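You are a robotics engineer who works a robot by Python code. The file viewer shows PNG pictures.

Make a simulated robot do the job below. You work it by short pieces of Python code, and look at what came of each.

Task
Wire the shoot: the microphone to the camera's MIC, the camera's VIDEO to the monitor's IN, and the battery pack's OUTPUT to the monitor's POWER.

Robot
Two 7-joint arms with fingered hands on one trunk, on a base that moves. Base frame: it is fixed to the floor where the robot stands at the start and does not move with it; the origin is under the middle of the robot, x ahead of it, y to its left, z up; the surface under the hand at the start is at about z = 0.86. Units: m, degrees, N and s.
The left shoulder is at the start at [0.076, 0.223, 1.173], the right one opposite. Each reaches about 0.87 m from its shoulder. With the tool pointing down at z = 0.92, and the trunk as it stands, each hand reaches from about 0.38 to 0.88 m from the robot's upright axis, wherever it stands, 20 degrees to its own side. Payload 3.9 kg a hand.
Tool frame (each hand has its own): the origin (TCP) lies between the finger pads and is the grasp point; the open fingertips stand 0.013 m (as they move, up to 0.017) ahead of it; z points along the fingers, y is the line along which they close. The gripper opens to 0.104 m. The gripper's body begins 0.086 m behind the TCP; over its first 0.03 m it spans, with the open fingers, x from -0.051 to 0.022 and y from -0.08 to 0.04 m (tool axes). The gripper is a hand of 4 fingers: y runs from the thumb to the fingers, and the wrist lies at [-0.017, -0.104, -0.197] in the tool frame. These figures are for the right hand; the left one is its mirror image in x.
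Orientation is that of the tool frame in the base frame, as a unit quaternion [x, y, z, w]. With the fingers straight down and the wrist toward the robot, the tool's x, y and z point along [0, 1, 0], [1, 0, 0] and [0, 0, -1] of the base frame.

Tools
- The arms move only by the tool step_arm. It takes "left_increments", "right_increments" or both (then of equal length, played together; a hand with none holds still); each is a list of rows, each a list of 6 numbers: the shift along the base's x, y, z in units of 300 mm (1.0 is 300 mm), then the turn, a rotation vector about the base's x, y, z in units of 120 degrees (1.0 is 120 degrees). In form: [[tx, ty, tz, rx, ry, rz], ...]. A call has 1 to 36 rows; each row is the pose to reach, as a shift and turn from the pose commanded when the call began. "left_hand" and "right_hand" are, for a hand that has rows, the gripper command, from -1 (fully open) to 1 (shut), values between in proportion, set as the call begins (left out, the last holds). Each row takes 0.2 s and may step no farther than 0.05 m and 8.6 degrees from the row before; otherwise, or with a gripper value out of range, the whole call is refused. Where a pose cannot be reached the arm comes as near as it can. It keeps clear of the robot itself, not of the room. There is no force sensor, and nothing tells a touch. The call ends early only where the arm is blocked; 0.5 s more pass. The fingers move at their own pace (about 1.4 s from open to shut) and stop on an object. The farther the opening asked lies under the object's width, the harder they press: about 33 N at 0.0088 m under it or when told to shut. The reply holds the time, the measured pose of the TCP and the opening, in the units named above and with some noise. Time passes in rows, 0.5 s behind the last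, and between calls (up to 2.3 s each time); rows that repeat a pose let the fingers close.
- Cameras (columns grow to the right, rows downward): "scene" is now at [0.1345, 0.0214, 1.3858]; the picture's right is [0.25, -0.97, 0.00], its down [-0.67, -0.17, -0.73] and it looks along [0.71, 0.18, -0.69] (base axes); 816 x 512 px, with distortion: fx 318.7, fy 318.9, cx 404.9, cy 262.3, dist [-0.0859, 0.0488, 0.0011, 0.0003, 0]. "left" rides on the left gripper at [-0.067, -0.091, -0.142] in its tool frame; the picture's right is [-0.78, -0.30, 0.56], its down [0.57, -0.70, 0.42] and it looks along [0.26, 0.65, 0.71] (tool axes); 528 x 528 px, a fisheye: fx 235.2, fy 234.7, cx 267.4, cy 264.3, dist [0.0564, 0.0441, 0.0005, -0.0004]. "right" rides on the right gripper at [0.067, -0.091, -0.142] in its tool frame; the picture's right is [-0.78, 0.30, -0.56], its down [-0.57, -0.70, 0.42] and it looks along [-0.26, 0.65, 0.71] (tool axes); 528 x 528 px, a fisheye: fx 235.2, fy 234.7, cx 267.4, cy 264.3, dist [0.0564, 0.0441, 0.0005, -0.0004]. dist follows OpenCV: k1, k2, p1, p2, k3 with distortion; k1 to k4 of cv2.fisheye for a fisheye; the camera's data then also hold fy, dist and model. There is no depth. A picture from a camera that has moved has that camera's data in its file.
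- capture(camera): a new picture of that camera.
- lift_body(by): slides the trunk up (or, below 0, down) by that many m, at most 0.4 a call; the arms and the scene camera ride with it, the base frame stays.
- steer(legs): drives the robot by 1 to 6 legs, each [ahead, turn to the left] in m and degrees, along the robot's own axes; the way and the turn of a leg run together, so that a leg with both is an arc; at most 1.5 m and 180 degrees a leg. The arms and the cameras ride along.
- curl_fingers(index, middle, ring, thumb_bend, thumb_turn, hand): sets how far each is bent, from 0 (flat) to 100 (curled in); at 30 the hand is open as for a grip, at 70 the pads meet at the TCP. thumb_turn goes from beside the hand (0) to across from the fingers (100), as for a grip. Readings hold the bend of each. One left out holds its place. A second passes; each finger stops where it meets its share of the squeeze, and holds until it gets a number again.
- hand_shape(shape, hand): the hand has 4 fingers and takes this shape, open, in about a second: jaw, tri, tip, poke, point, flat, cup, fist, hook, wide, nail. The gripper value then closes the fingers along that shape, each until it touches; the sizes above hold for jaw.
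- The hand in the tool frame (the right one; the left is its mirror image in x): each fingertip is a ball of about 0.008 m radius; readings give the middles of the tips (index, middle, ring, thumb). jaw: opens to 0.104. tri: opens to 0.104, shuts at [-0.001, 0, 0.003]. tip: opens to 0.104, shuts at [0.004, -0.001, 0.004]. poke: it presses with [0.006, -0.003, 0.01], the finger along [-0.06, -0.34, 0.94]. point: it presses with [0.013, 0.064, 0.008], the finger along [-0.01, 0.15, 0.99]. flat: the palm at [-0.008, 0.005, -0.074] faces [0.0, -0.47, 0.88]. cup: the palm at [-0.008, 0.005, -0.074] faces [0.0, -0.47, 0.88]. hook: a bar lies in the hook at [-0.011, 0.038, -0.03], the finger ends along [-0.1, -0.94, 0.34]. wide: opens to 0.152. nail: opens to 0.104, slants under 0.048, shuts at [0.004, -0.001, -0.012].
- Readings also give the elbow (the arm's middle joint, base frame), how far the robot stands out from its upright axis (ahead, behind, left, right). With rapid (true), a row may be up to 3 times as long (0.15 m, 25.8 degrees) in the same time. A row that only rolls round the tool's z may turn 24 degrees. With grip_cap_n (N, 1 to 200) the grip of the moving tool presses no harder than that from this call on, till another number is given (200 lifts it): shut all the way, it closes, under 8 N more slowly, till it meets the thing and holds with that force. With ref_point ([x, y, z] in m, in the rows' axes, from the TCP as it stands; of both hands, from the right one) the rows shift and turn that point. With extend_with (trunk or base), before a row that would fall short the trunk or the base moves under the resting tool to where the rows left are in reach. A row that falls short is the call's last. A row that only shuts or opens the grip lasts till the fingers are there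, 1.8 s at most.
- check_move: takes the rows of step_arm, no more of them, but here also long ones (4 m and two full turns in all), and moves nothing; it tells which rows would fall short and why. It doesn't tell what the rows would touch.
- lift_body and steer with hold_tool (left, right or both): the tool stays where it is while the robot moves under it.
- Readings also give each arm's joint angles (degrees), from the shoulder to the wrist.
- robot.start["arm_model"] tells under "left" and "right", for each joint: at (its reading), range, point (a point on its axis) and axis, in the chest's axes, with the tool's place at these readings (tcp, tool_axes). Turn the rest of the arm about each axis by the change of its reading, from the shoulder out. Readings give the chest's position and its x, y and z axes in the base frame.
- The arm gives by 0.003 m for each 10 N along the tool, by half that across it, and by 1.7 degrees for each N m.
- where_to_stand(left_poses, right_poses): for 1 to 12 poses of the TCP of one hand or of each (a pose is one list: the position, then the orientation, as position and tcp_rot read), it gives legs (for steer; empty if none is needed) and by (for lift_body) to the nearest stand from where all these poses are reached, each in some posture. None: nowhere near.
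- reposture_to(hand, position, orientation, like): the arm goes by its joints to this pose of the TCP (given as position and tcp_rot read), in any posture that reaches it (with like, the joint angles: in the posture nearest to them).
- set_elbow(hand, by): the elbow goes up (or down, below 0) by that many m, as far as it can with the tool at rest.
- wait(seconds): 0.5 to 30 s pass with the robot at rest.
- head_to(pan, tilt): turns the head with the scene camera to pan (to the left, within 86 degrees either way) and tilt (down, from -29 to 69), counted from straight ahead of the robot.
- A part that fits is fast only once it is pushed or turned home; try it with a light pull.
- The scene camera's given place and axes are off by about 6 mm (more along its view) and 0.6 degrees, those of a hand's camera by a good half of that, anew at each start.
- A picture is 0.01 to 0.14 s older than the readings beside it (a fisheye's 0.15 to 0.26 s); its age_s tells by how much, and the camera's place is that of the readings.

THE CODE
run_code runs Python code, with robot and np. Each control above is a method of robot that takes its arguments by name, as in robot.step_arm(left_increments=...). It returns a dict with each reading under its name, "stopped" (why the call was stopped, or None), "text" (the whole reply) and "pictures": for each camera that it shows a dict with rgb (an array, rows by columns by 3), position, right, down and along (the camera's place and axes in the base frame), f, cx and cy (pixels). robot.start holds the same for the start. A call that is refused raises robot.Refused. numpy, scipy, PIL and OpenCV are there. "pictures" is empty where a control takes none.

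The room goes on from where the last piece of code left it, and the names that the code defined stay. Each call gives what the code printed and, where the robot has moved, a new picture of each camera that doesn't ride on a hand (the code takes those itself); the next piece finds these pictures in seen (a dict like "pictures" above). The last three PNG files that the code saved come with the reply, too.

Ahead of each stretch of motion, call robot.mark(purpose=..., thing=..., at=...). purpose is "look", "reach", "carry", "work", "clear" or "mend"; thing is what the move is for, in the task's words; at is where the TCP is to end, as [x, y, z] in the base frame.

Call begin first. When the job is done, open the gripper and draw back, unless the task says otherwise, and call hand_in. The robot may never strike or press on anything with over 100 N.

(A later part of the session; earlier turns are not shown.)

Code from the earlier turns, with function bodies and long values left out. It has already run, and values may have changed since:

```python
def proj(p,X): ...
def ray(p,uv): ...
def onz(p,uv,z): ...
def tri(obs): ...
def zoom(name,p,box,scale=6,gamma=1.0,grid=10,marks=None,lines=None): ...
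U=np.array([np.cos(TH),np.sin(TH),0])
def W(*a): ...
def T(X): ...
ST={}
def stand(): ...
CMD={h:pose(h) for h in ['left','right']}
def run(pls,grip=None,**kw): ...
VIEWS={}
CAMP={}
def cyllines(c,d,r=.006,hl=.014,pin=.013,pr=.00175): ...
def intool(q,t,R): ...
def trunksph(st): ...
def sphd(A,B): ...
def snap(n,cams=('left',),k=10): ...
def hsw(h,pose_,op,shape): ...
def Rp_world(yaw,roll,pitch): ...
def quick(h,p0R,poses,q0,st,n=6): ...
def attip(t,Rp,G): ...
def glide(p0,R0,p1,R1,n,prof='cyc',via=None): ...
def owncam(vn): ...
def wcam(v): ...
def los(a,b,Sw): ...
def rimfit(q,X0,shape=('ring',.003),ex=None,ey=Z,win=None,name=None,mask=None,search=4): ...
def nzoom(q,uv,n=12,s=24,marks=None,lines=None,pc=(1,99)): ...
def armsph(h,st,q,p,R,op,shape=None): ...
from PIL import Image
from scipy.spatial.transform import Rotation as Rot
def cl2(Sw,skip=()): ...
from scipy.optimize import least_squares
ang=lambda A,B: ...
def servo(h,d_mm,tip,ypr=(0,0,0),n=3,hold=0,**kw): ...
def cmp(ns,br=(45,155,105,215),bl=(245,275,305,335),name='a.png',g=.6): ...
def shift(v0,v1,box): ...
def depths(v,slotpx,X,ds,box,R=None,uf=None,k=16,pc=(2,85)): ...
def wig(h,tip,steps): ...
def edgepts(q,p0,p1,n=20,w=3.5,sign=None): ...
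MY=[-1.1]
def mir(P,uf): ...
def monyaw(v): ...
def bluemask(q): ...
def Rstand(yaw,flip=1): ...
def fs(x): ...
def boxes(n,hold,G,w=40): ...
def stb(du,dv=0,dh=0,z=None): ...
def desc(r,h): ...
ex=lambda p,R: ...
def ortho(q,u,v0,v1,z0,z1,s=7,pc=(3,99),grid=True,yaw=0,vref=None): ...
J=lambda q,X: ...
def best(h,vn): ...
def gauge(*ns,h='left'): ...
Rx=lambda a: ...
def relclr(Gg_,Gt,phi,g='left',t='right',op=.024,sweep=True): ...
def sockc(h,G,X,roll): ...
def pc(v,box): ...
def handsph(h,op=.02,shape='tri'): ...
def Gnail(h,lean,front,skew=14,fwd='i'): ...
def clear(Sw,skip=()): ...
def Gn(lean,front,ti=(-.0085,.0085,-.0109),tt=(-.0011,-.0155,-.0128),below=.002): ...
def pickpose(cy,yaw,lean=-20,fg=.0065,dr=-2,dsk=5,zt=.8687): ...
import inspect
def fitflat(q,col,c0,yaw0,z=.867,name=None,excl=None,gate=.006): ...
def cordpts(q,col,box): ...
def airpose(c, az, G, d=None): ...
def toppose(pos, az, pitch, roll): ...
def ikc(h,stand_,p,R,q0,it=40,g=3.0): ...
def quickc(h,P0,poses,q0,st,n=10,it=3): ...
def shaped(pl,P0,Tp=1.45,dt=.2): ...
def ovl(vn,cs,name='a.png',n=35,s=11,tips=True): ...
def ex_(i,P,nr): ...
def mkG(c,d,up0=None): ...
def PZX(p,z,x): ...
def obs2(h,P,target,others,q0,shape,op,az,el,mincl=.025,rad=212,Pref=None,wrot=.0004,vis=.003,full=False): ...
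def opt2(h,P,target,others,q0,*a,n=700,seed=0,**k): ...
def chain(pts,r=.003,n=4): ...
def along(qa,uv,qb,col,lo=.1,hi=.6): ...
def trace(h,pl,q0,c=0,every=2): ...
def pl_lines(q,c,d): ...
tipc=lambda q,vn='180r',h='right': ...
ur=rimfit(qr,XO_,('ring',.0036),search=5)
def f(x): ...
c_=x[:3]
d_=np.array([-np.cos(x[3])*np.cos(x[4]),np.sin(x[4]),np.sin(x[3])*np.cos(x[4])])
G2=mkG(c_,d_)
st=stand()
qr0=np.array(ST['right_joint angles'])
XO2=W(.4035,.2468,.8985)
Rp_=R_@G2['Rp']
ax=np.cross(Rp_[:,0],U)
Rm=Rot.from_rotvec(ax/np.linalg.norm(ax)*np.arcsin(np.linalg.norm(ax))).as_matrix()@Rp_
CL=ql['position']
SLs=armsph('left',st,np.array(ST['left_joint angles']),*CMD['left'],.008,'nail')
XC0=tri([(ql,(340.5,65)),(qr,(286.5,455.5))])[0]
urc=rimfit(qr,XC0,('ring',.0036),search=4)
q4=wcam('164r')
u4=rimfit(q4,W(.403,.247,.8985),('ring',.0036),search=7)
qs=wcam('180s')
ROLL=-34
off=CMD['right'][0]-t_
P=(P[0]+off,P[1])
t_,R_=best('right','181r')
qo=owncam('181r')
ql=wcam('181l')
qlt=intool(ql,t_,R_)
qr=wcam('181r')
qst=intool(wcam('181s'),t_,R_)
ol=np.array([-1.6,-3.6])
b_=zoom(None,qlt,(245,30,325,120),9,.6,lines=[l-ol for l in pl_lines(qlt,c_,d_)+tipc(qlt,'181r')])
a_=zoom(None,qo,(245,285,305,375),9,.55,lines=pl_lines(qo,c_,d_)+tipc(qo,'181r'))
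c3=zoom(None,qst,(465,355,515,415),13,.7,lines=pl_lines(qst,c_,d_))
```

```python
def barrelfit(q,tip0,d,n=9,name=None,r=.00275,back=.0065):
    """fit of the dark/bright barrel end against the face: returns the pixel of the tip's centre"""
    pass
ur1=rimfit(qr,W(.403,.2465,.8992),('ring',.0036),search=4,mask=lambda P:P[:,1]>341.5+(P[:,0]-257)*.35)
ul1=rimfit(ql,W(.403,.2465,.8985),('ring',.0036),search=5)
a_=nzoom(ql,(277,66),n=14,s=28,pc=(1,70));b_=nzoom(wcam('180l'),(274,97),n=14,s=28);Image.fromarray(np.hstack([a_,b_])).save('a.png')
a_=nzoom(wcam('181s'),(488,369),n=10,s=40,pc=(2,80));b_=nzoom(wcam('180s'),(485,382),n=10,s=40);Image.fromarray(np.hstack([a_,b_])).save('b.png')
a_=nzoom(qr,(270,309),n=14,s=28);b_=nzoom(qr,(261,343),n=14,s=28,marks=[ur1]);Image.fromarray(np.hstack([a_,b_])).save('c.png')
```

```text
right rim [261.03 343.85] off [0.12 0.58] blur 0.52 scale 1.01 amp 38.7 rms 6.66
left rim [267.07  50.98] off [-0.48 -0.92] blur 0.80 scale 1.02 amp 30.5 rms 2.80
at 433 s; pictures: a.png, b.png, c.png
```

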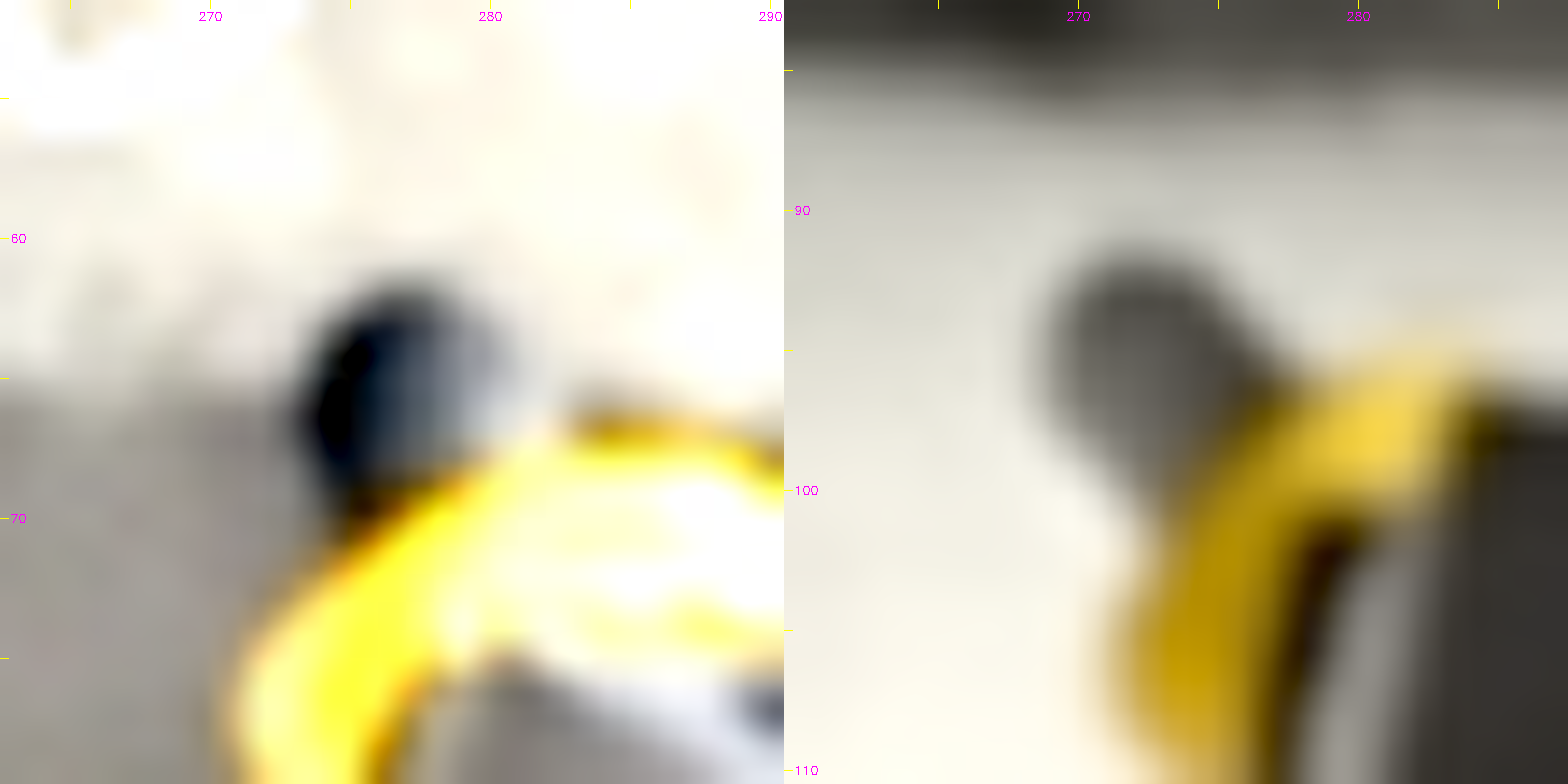

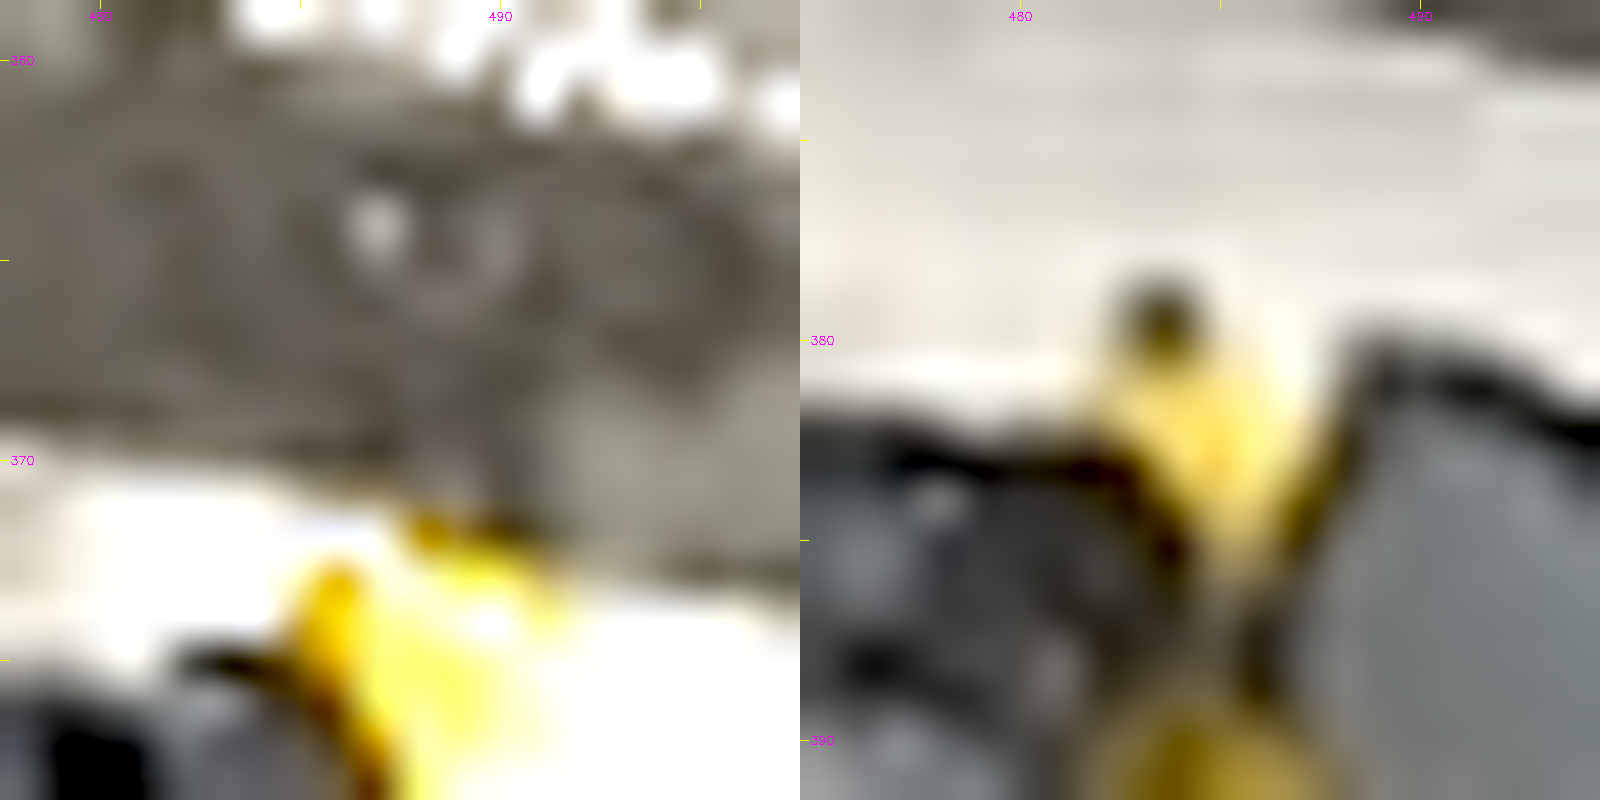

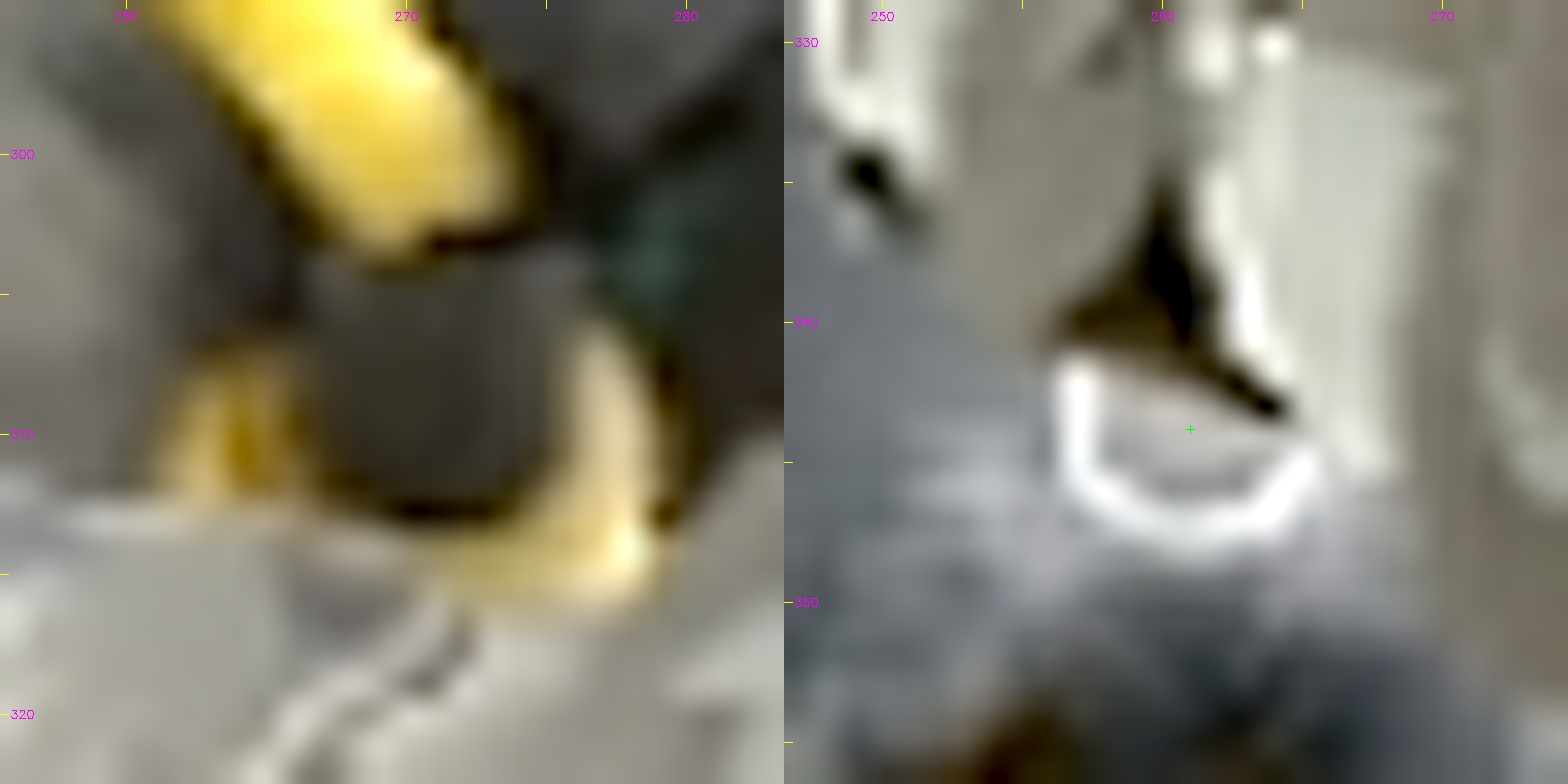

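```python
def jround(h,obs,c0,d0,X0,offsd=dict(l=3.,r=3.,s=1.5),pose_sd=(.0006,.15),verbose=True):
    """obs: {view: {feature:(u,v,sd)}}; features 'ring' or s (m along the plug from its centre)"""
    ns=sorted({v[:-1] for v in obs});B={n:best(h,n+h[0]) for n in ns};cams=sorted({v[-1] for v in obs if v[-1]!=h[0]})
    d0=np.array(d0)/np.linalg.norm(d0);a=np.cross(d0,[.3,.5,.1]);a/=np.linalg.norm(a);b=np.cross(d0,a)
    Q={v:(owncam(v) if v[-1]==h[0] else wcam(v)) for v in obs}
    def un(x):
        d=d0+np.radians(x[3])*a+np.radians(x[4])*b;d/=np.linalg.norm(d);o={c:x[8+2*i:10+2*i] for i,c in enumerate(cams)};k=8+2*len(cams)
        P={n:(B[n][0]+x[k+6*i:k+6*i+3]*1e-3,Rot.from_rotvec(x[k+6*i+3:k+6*i+6],degrees=True).as_matrix()@B[n][1]) for i,n in enumerate(ns)}
        return np.array(c0)+x[:3]*1e-3,d,X0+x[5:8]*1e-3,o,P,k
    def f(x,lab=False):
        c,d,X,o,P,k=un(x);r=[];L=[]
        for v,F in obs.items():
            t,R=P[v[:-1]]
            for ft,(u_,v_,sd) in F.items():
                if v[-1]==h[0]: p=proj(Q[v],R.T@(X-t) if ft=='ring' else c+ft*d)[0]
                else: p=proj(Q[v],X if ft=='ring' else t+R@(c+ft*d))[0]-o[v[-1]]
                r.append((p-[u_,v_])/sd);L.append((v,ft,(p-[u_,v_]).round(1).tolist()))
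        for c_ in cams: r.append(o[c_]/offsd[c_])
        r.append((x[k:].reshape(-1,6)/([pose_sd[0]*1e3]*3+[pose_sd[1]]*3)).ravel());r.append(x[:3]/3);r.append(x[3:5]/10);r.append(x[5:8]/4)
        return L if lab else np.concatenate(r)
    s=least_squares(f,np.zeros(8+2*len(cams)+6*len(ns)));x=s.x;c,d,X,o,P,k=un(x);C=np.linalg.inv(s.jac.T@s.jac)
    def g(x):
        c,d,X,o,P,k=un(x);t,R=P[ns[-1]];return np.r_[T(t+R@(c+.023*d)-X)*1e3,np.degrees(T(R@d)[1:])]
    J=np.array([(g(x+1e-3*e)-g(x))/1e-3 for e in np.eye(len(x))]).T
    if verbose: print(f(x,True))
    print('c',c.round(4),'d',d.round(3),'X',T(X).round(4),{k_:v.round(1) for k_,v in o.items()},'chi2 %.1f'%(2*s.cost));print('tip-socket uvz, yaw, pitch',g(x).round(1),'sd',np.sqrt(np.diag(J@C@J.T)).round(1))
    return c,d,X,g(x),P[ns[-1]]
OBS={'180r':{'ring':(278.5,362.0,.4),-.0135:(270.7,310.3,.5),-.0235:(271,299.5,2.5)},'181r':{'ring':(261.05,343.8,.4),-.0135:(270.5,310.3,.5)},
 '180l':{'ring':(266.7,51.3,.4),.0212:(272.4,95.3,.6),.0135:(278.8,102.7,.7)},'181l':{'ring':(267.05,51.0,.4),.0212:(277.3,65.8,.6),.0135:(281.6,74.6,.7)},
 '180s':{.0212:(483.6,379.6,.4),.0135:(484.5,382.5,.6)},'181s':{'ring':(488.5,364.6,.4),.0135:(488.4,373.6,.5),.0212:(488.8,370.3,.9)}}
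c_,d_,XO3,g_,PP=jround('right',OBS,c_,d_,W(.403,.2465,.899))
```

```text
[('180r', 'ring', [0.2, 0.1]), ('180r', -0.0135, [-0.1, -0.0]), ('180r', -0.0235, [1.9, 1.2]), ('181r', 'ring', [-0.2, -0.2]), ('181r', -0.0135, [0.1, -0.0]), ('180l', 'ring', [-0.2, -1.3]), ('180l', 0.0212, [-0.2, -0.5]), ('180l', 0.0135, [0.3, -0.6]), ('181l', 'ring', [0.3, 1.4]), ('181l', 0.0212, [-0.1, 0.2]), ('181l', 0.0135, [-0.3, 0.6]), ('180s', 0.0212, [0.3, 0.2]), ('180s', 0.0135, [-0.4, 0.5]), ('181s', 'ring', [-0.1, -0.3]), ('181s', 0.0135, [-0.0, -0.0]), ('181s', 0.0212, [0.1, -0.3])]
c [-0.0066 -0.0011  0.0068] d [-0.488 -0.208  0.848] X [0.4041 0.2469 0.8995] {'l': array([-0.1, -2.8]), 's': array([0.8, 0.1])} chi2 33.9
tip-socket uvz, yaw, pitch [-10.4  -2.    0.7  -1.8   0.9] sd [0.7 1.  0.8 2.3 1.5]
at 433 s; pictures: none, as the robot has not moved
```

```python
src=inspect.getsource(jround).replace("else wcam(v)) for v in obs}","else wcam(FIXC.get(v[-1],v))) for v in obs}");exec(src)
FIXC={'l':'181l','s':'181s'}
c_,d_,XO3,g_,PP=jround('right',OBS,c_,d_,W(.403,.2465,.899))
print(T(PP[0]-CMD['right'][0])*1e3)
```

```text
[('180r', 'ring', [0.1, 0.1]), ('180r', -0.0135, [-0.1, -0.0]), ('180r', -0.0235, [1.9, 1.2]), ('181r', 'ring', [-0.1, -0.1]), ('181r', -0.0135, [0.1, -0.0]), ('180l', 'ring', [0.2, -0.1]), ('180l', 0.0212, [-0.1, -0.1]), ('180l', 0.0135, [0.3, -0.1]), ('181l', 'ring', [-0.1, 0.2]), ('181l', 0.0212, [-0.1, -0.2]), ('181l', 0.0135, [-0.3, 0.2]), ('180s', 0.0212, [0.3, -0.0]), ('180s', 0.0135, [-0.4, 0.2]), ('181s', 'ring', [-0.1, -0.3]), ('181s', 0.0135, [0.0, 0.3]), ('181s', 0.0212, [0.1, 0.0])]
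c [-0.0066 -0.0011  0.0068] d [-0.489 -0.21   0.847] X [0.4042 0.2469 0.8995] {'l': array([ 0.3, -1.8]), 's': array([ 0.8, -0. ])} chi2 5.6
tip-socket uvz, yaw, pitch [-10.9  -2.3   0.5  -1.9   0.9] sd [0.7 1.  0.8 2.3 1.5]
[-0.14672976 -0.76351895 -0.06858003]
at 433 s; pictures: none, as the robot has not moved
```

```python
G2=mkG(c_,d_);tipw=PP[0]+PP[1]@(c_+.023*d_)
servo('right',(7.6,2.3,-.5),tipw,(1.5,0,-.7),n=3)
snap('182',('scene','left','right'),12)
ql=wcam('182l');qr=wcam('182r')
a_=nzoom(ql,(272,58),n=16,s=24,pc=(1,80));b_=nzoom(qr,(264,338),n=16,s=24);Image.fromarray(np.hstack([a_,b_])).save('a.png')
Image.fromarray(nzoom(wcam('182s'),(488,367),n=10,s=40,pc=(2,85))).save('b.png');gauge('181','182',h='right')
```

```text
right t 434.0 uvz [0.3687 0.2478 0.8981] err mm [-0.1  0.   1.1] rot err [-0.05 -0.03  0.13] open 0.0041 q [-23.4, 36.2, -33.8, 105.9, -46.3, 25.9, -5.8] elbow [-0.06 -0.06  1.08] chest z 1.3131
["right joints allow a turn about the tool's z of: [80.0, -30.0]"]
181 pitch 0.00 at [361.3 245.2 896.9] give [ 0.  -1.1 -0.2] rot [ 0.07 -0.05 -0.03] [[0.0071, 0.0077, 0.0026], [-0.0112, 0.0103, 0.0043], [-0.0298, -0.0044, -0.0631], [0.0006, -0.0096, 0.0025]]
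182 pitch 0.00 at [368.7 248.4 897.8] give [-0.2  0.6  0.8] rot [-0.11  0.    0.09] [[0.0071, 0.0077, 0.0026], [-0.0112, 0.0103, 0.0043], [-0.0298, -0.0044, -0.0631], [0.0006, -0.0096, 0.0025]]
at 434 s; pictures: scene, a.png, b.png
```

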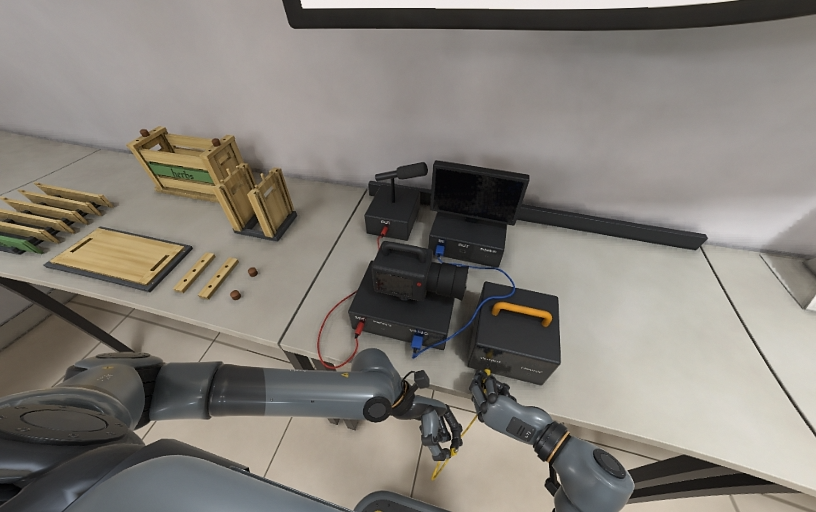

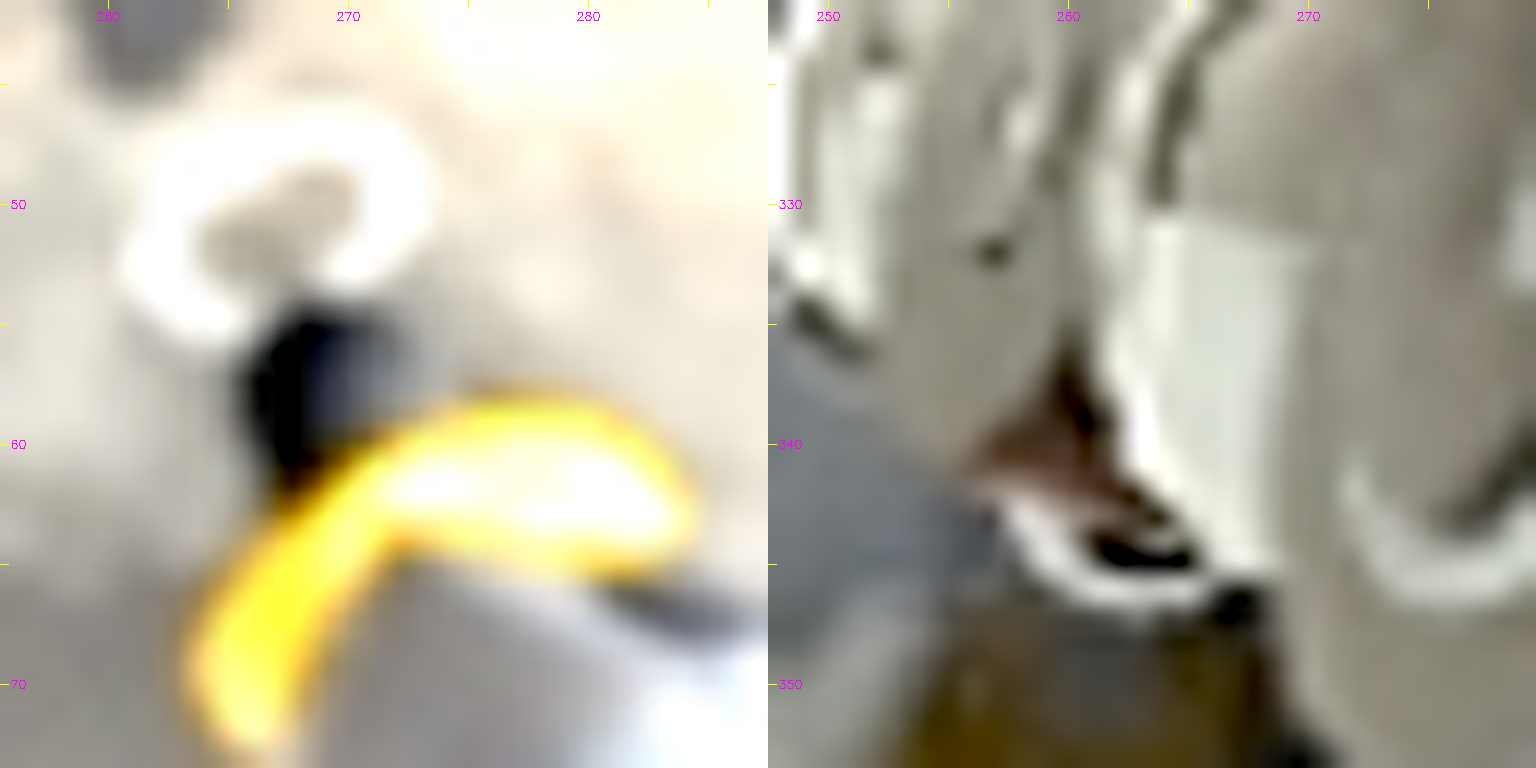

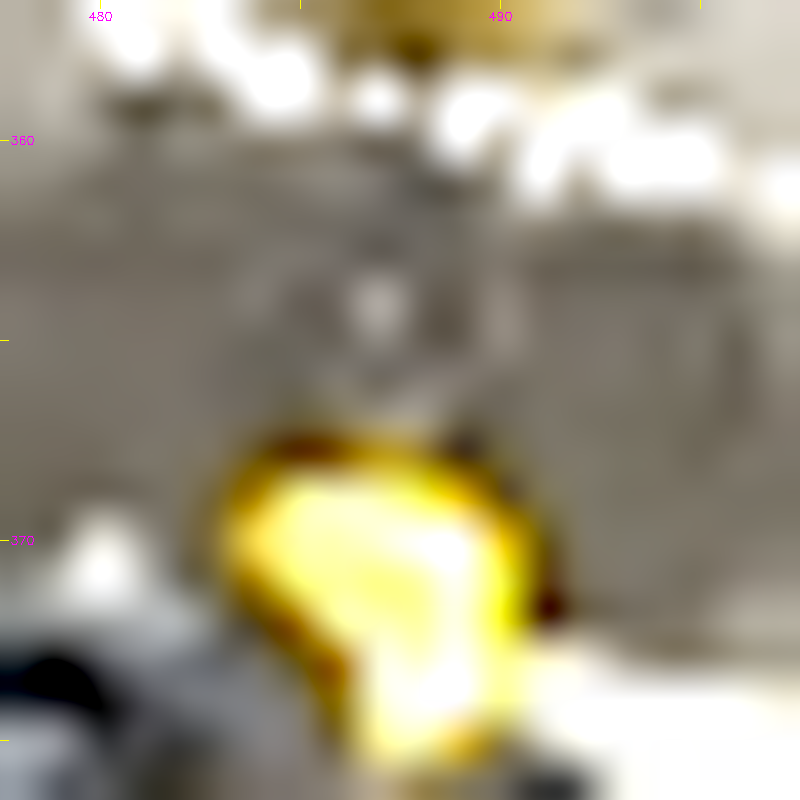

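```python
MY[0]=0
def mirr(P,uf): P=np.atleast_2d(P);return P-2*((P@U)-uf)[:,None]*U
def showm(vn,c,d,uf,off=(0,0),box=None,s=14,pc=None,fix=None,h='right',P=None,g=.5):
    n=vn[:-1];t,R=P or best(h,n+h[0]);q=wcam(fix or vn);q=dict(q);q['rgbf']=VIEWS[vn]['rgbf'];q['rgb']=VIEWS[vn]['rgb']
    if vn[-1]==h[0]:
        qo=owncam(vn);q=dict(qo);q['position']=t+R@qo['position']
        for k in('right','down','along'): q[k]=R@qo[k]
    cw,dw=t+R@c,R@d;Ls=list(cyllines(cw,dw,hl=.0135,pin=.0095))
    L=[proj(q,l)-off for l in Ls]+[proj(q,mirr(l,uf))-off for l in Ls]
    return np.hstack([zoom(None,q,box,s,g,grid=5),zoom(None,q,box,s,g,lines=L)])
Image.fromarray(showm('182l',c_,d_,.4042,(.3,-1.8),(240,15,295,78),14,fix='181l')).save('a.png')
Image.fromarray(showm('182r',c_,d_,.4042,(0,0),(240,325,285,380),16)).save('b.png')
Image.fromarray(showm('182s',c_,d_,.4042,(.8,0),(476,348,500,378),28,fix='181s')).save('c.png')
```

```text
at 434 s; pictures: a.png, b.png, c.png
```

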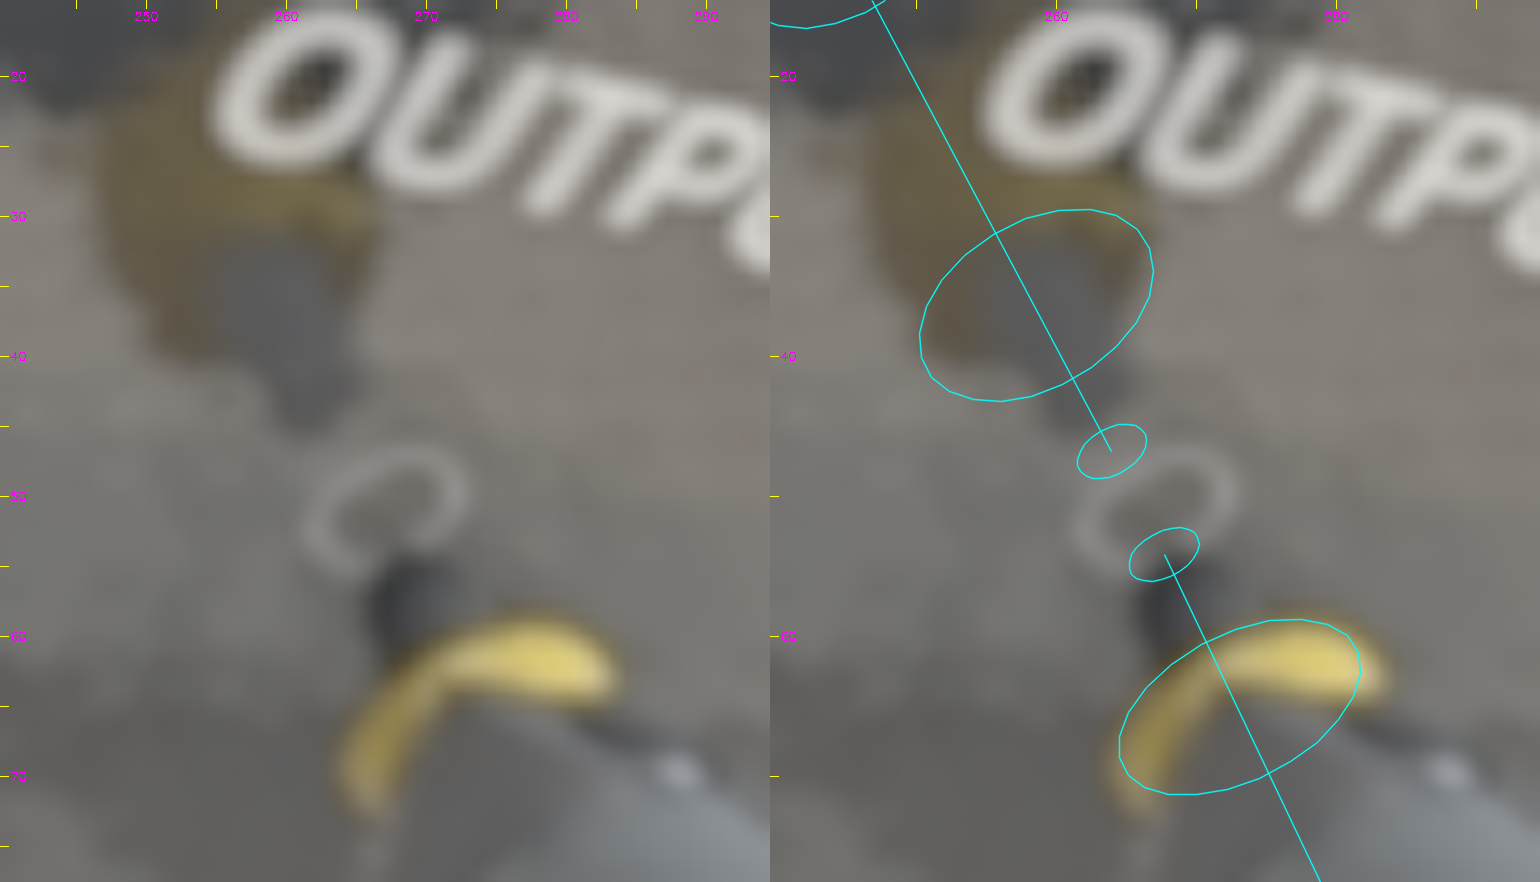

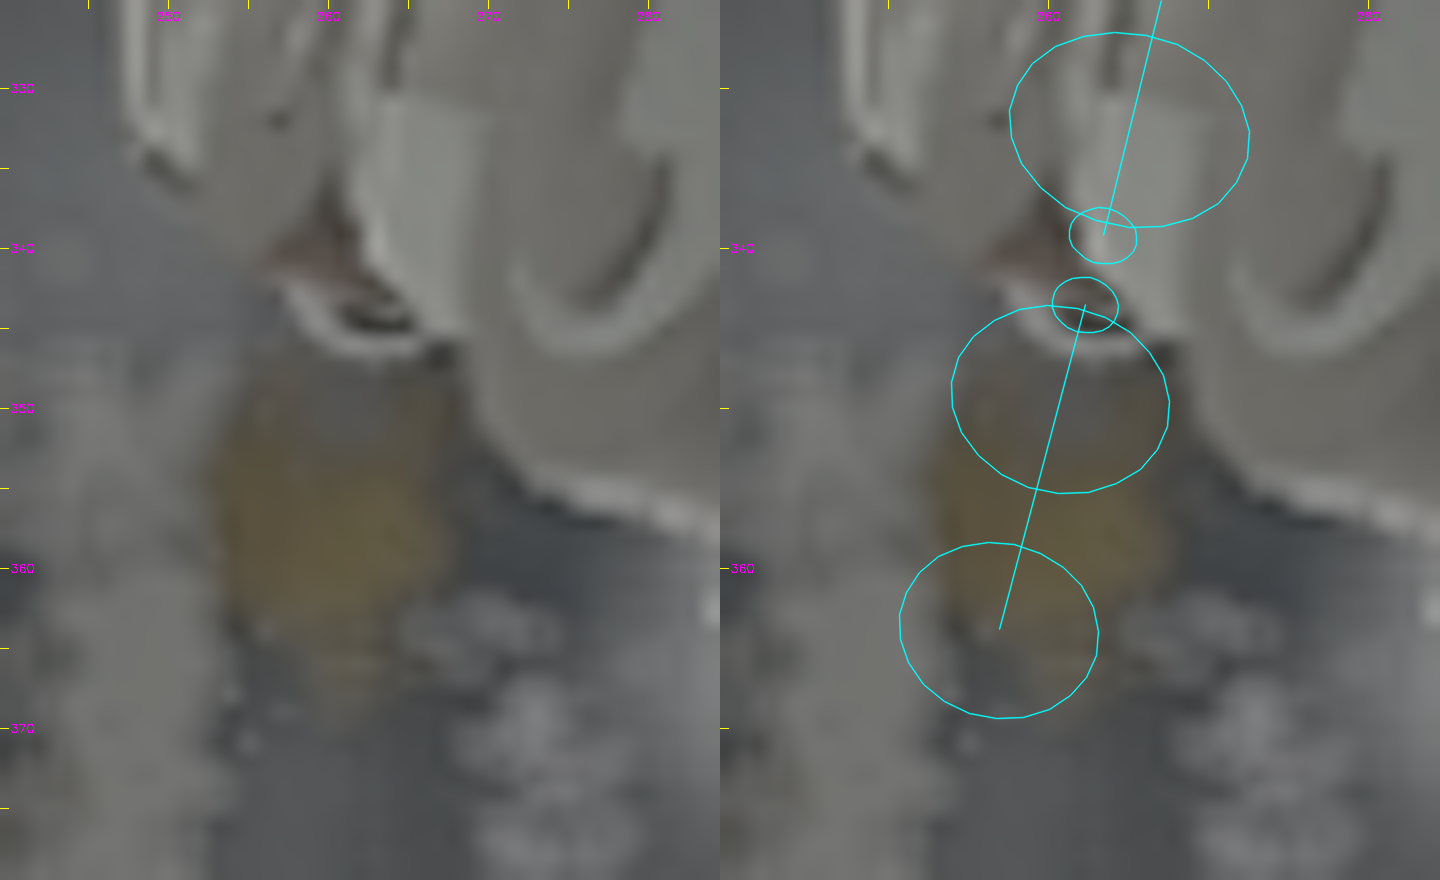

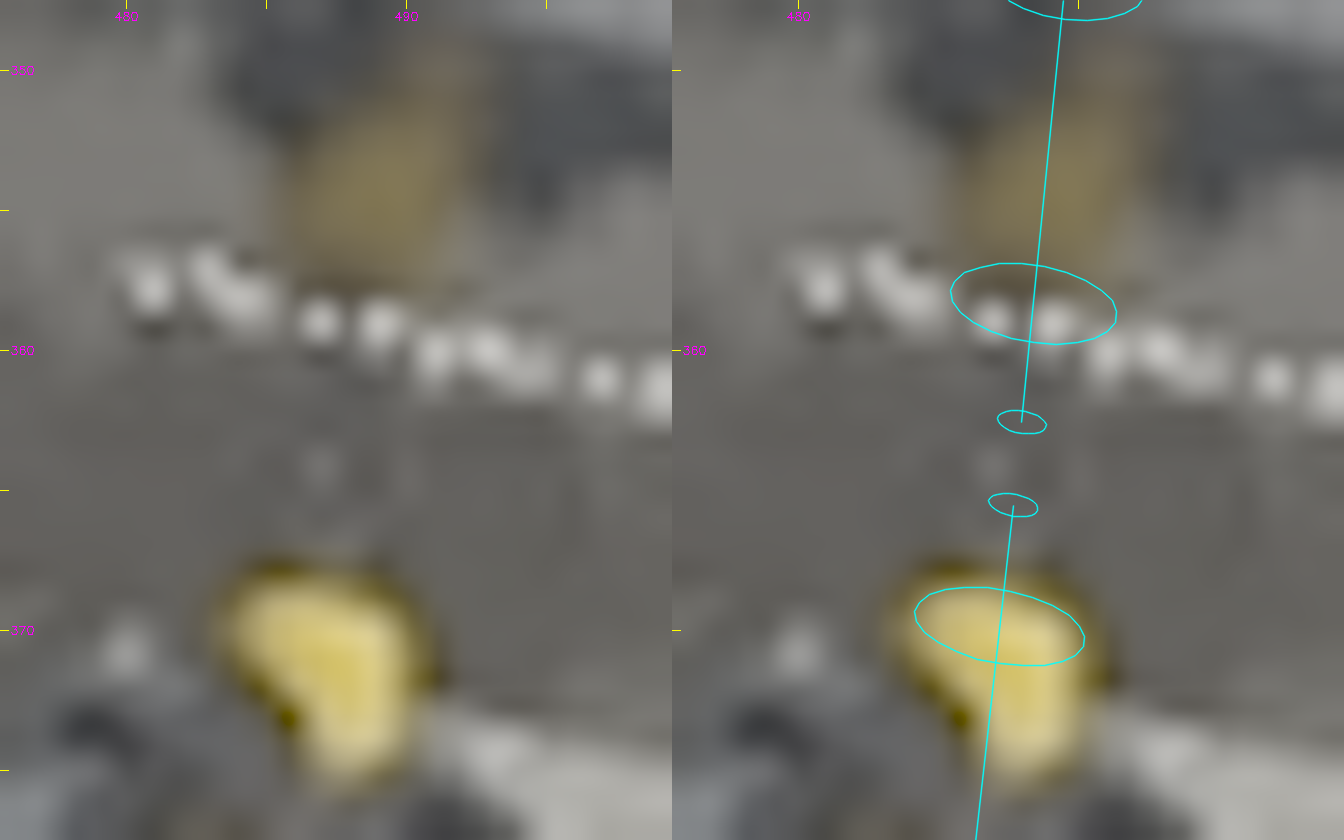

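```python
src=inspect.getsource(jround)
src=src.replace("""                if v[-1]==h[0]: p=proj(Q[v],R.T@(X-t) if ft=='ring' else c+ft*d)[0]
                else: p=proj(Q[v],X if ft=='ring' else t+R@(c+ft*d))[0]-o[v[-1]]
""","""                if ft=='ring': Y=X
                elif isinstance(ft,tuple): Y=t+R@(c+ft[1]*d);nf=Rp_world(MY[0],0,0)[:,0];Y=Y-2*((Y-X)@nf)*nf
                else: Y=t+R@(c+ft*d)
                p=proj(Q[v],R.T@(Y-t))[0] if v[-1]==h[0] else proj(Q[v],Y)[0]-o[v[-1]]
""");exec(src)
OBS['182l']={'ring':(267.0,51.1,.3),.0212:(269.7,57.6,.5),.0135:(273.8,66.0,.6),('m',.0212):(261.3,42.0,.6),('m',.0135):(257.8,34.8,.6)}
OBS['182r']={'ring':(262.5,342.7,.6),('m',.0135):(260.8,349.4,.6),-.0135:(270.5,310.3,.5)}
OBS['182s']={'ring':(488.5,364.6,.4),.0135:(487.1,370.0,.5),('m',.0135):(488.2,357.5,.7)}
c_,d_,XO3,g_,PP=jround('right',OBS,c_,d_,XO3)
```

```text
Traceback (most recent call last):
  File "code453", line 1, in <module>
    src=inspect.getsource(jround)
OSError: could not get source code
at 434 s; pictures: none, as the robot has not moved
```

```python
def jround(h,obs,c0,d0,X0,offsd=dict(l=3.,r=3.,s=1.5),pose_sd=(.0006,.15),verbose=True,dsd=10):
    """obs: {view: {feature:(u,v,sd)}}; features 'ring', s (m along the plug from its centre) or ('m',s) mirrored"""
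    ns=sorted({v[:-1] for v in obs});B={n:best(h,n+h[0]) for n in ns};cams=sorted({v[-1] for v in obs if v[-1]!=h[0]})
    d0=np.array(d0)/np.linalg.norm(d0);a=np.cross(d0,[.3,.5,.1]);a/=np.linalg.norm(a);b=np.cross(d0,a);nf=Rp_world(MY[0],0,0)[:,0]
    Q={v:(owncam(v) if v[-1]==h[0] else wcam(FIXC.get(v[-1],v))) for v in obs}
    def un(x):
        d=d0+np.radians(x[3])*a+np.radians(x[4])*b;d/=np.linalg.norm(d);o={c:x[8+2*i:10+2*i] for i,c in enumerate(cams)};k=8+2*len(cams)
        P={n:(B[n][0]+x[k+6*i:k+6*i+3]*1e-3,Rot.from_rotvec(x[k+6*i+3:k+6*i+6],degrees=True).as_matrix()@B[n][1]) for i,n in enumerate(ns)}
        return np.array(c0)+x[:3]*1e-3,d,X0+x[5:8]*1e-3,o,P,k
    def f(x,lab=False):
        c,d,X,o,P,k=un(x);r=[];L=[]
        for v,F in obs.items():
            t,R=P[v[:-1]]
            for ft,(u_,v_,sd) in F.items():
                if ft=='ring': Y=X
                elif isinstance(ft,tuple): Y=t+R@(c+ft[1]*d);Y=Y-2*((Y-X)@nf)*nf
                else: Y=t+R@(c+ft*d)
                p=proj(Q[v],R.T@(Y-t))[0] if v[-1]==h[0] else proj(Q[v],Y)[0]-o[v[-1]]
                r.append((p-[u_,v_])/sd);L.append((v,ft,(p-[u_,v_]).round(1).tolist()))
        for c_ in cams: r.append(o[c_]/offsd[c_])
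        r.append((x[k:].reshape(-1,6)/([pose_sd[0]*1e3]*3+[pose_sd[1]]*3)).ravel());r.append(x[:3]/3);r.append(x[3:5]/dsd);r.append(x[5:8]/4)
        return L if lab else np.concatenate(r)
    s=least_squares(f,np.zeros(8+2*len(cams)+6*len(ns)));x=s.x;c,d,X,o,P,k=un(x);C=np.linalg.inv(s.jac.T@s.jac)
    def g(x):
        c,d,X,o,P,k=un(x);t,R=P[ns[-1]];return np.r_[T(t+R@(c+.023*d)-X)*1e3,np.degrees(T(R@d)[1:])]
    J=np.array([(g(x+1e-3*e)-g(x))/1e-3 for e in np.eye(len(x))]).T
    if verbose: print([l for l in f(x,True) if l[0][:-1]==ns[-1] or max(map(abs,l[2]))>.7])
    print('c',c.round(4),'d',d.round(3),'X',T(X).round(4),{k_:v.round(1) for k_,v in o.items()},'chi2 %.1f'%(2*s.cost));print('tip-socket uvz, yaw, pitch',g(x).round(1),'sd',np.sqrt(np.diag(J@C@J.T)).round(1),'| true-CMD',(T(P[ns[-1]][0]-VIEWS[ns[-1]+h[0]]['CMD'][h][0])*1e3).round(1))
    return c,d,X,g(x),P[ns[-1]]
OBS['182l']={'ring':(267.0,51.1,.3),.0212:(269.7,57.6,.5),.0135:(273.8,66.0,.6),('m',.0212):(261.3,42.0,.6),('m',.0135):(257.8,34.8,.6)}
OBS['182r']={'ring':(262.5,342.7,.6),('m',.0135):(260.8,349.4,.6),-.0135:(270.5,310.3,.5)}
OBS['182s']={'ring':(488.5,364.6,.4),.0135:(487.1,370.0,.5),('m',.0135):(488.2,357.5,.7)}
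c_,d_,XO3,g_,PP=jround('right',OBS,c_,d_,XO3)
```

```text
[('180r', -0.0235, [1.6, 1.5]), ('182l', 'ring', [-0.0, 0.0]), ('182l', 0.0212, [-0.5, -0.5]), ('182l', 0.0135, [0.0, 0.4]), ('182l', ('m', 0.0212), [0.5, 0.5]), ('182l', ('m', 0.0135), [-0.1, -0.3]), ('182r', 'ring', [-0.2, 0.0]), ('182r', ('m', 0.0135), [0.2, 0.6]), ('182r', -0.0135, [0.0, -0.1]), ('182s', 'ring', [0.1, -0.3]), ('182s', 0.0135, [0.1, 0.4]), ('182s', ('m', 0.0135), [0.3, 0.1])]
c [-0.0065 -0.0007  0.0064] d [-0.502 -0.162  0.85 ] X [0.4047 0.2472 0.8996] {'l': array([-0.4, -2.4]), 's': array([ 0.5, -0.2])} chi2 15.1
tip-socket uvz, yaw, pitch [-4.7  2.   1.1  2.2  1.5] sd [0.2 0.3 0.3 1.  0.7] | true-CMD [-0.5  0.2  0.4]
at 434 s; pictures: none, as the robot has not moved
```

```python
G2=mkG(c_,d_);tipw=PP[0]+PP[1]@(c_+.023*d_)
servo('right',(3.2,-1.8,-1.0),tipw,(-1.5,0,-1.0),n=2)
snap('183',('scene','left','right'),12);gauge('183',h='right')
Image.fromarray(showm('183l',c_,d_,T(XO3)[0],(-.4,-2.4),(243,22,293,75),16,fix='181l')).save('a.png')
Image.fromarray(showm('183r',c_,d_,T(XO3)[0],(0,0),(240,325,285,375),16)).save('b.png')
```

```text
right t 434.6 uvz [0.3713 0.2466 0.8957] err mm [-0.7 -0.1 -0.8] rot err [ 0.39 -0.11  0.23] open 0.0041 q [-23.3, 35.9, -33.9, 106.0, -46.2, 24.5, -4.9] elbow [-0.06 -0.05  1.08] chest z 1.3131
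["right joints allow a turn about the tool's z of: [80.0, -30.0]"]
183 pitch -0.01 at [371.2 247.1 895.9] give [-0.8  0.4 -0.6] rot [ 0.25 -0.13  0.2 ] [[0.0071, 0.0077, 0.0026], [-0.0112, 0.0103, 0.0043], [-0.0298, -0.0044, -0.0631], [0.0006, -0.0096, 0.0025]]
at 435 s; pictures: scene, a.png, b.png
```

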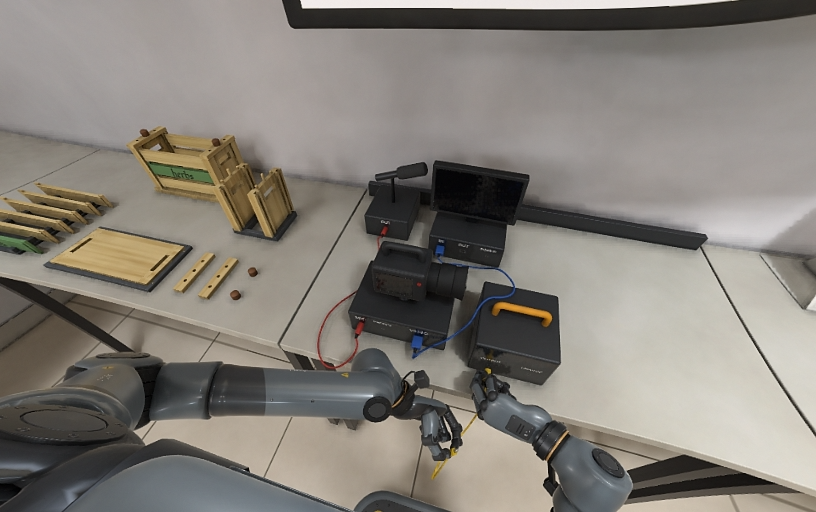

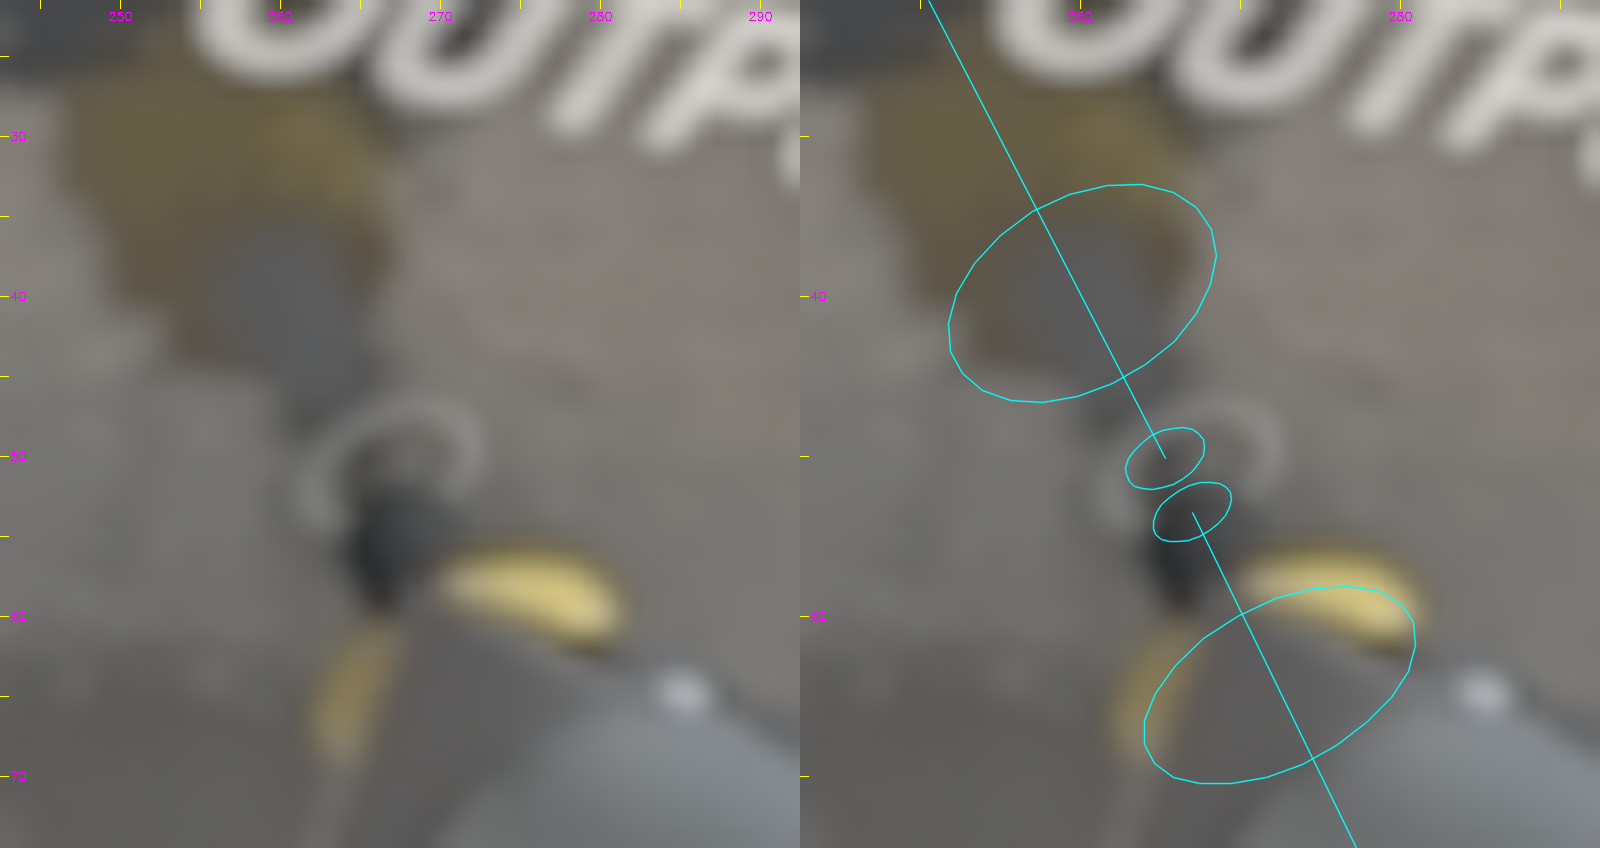

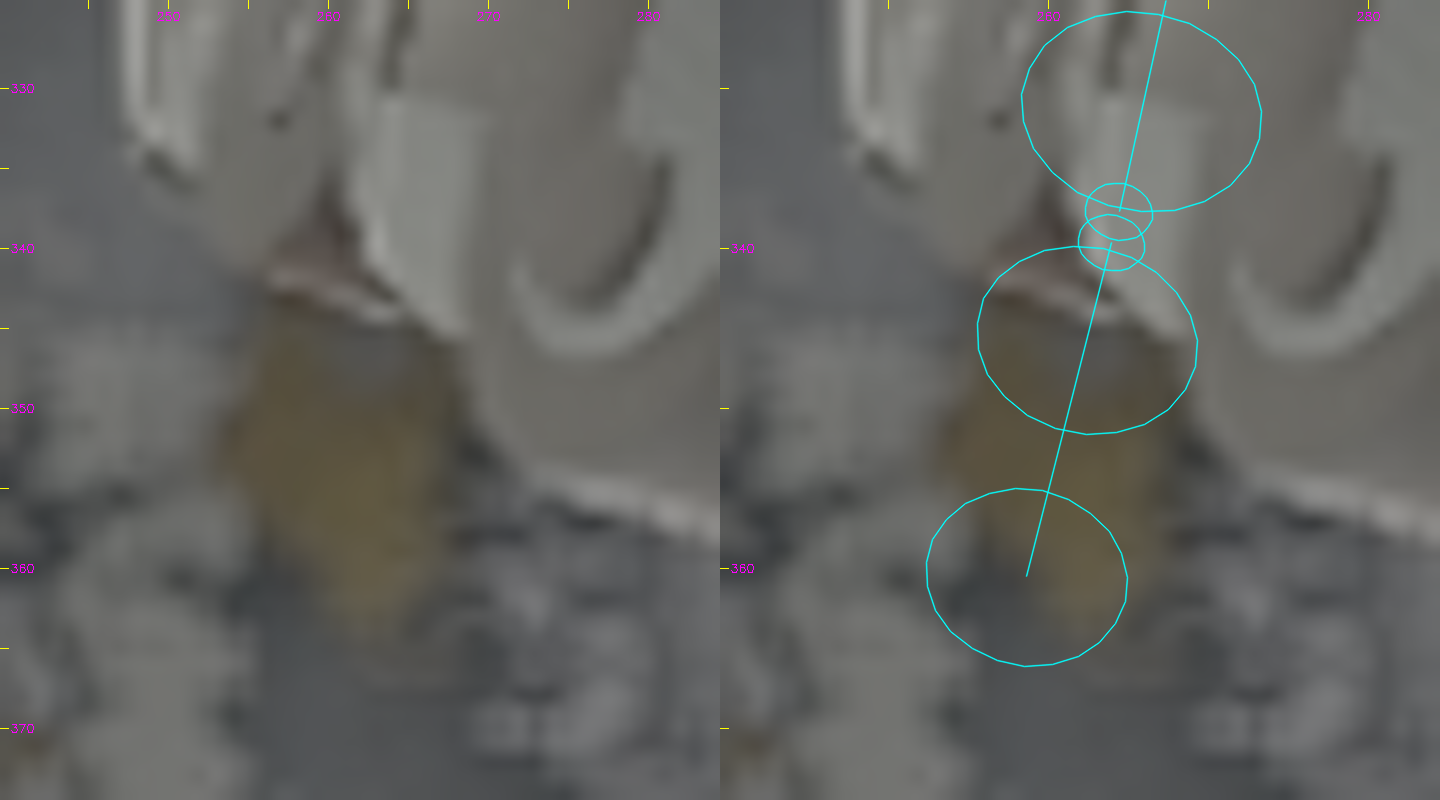

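```python
OBS['183l']={'ring':(267.0,51.0,.3),.0212:(267.8,55.3,.5),.0135:(271.6,63.0,.6),('m',.0212):(263,46.3,.7),('m',.0135):(259,38.7,.6)}
OBS['183r']={'ring':(263.3,341.0,.8),('m',.0135):(262.3,346.5,.6),-.0135:(270.5,310.3,.5)}
c_,d_,XO3,g_,PP=jround('right',OBS,c_,d_,XO3)
```

```text
[('180r', -0.0235, [1.6, 1.5]), ('183l', 'ring', [-0.0, 0.1]), ('183l', 0.0212, [-0.3, -0.3]), ('183l', 0.0135, [0.4, 0.9]), ('183l', ('m', 0.0212), [0.3, 0.4]), ('183l', ('m', 0.0135), [0.1, -0.3]), ('183r', 'ring', [0.6, -0.6]), ('183r', ('m', 0.0135), [-0.0, -0.3]), ('183r', -0.0135, [0.0, -0.1])]
c [-0.0066 -0.0006  0.0067] d [-0.501 -0.166  0.849] X [0.4051 0.247  0.8993] {'l': array([-0.6, -2.5]), 's': array([ 0.6, -0.4])} chi2 25.1
tip-socket uvz, yaw, pitch [-1.9  1.4  0.1  0.6  0.5] sd [0.2 0.3 0.3 0.9 0.6] | true-CMD [-0.8  1.1  0.1]
at 435 s; pictures: none, as the robot has not moved
```

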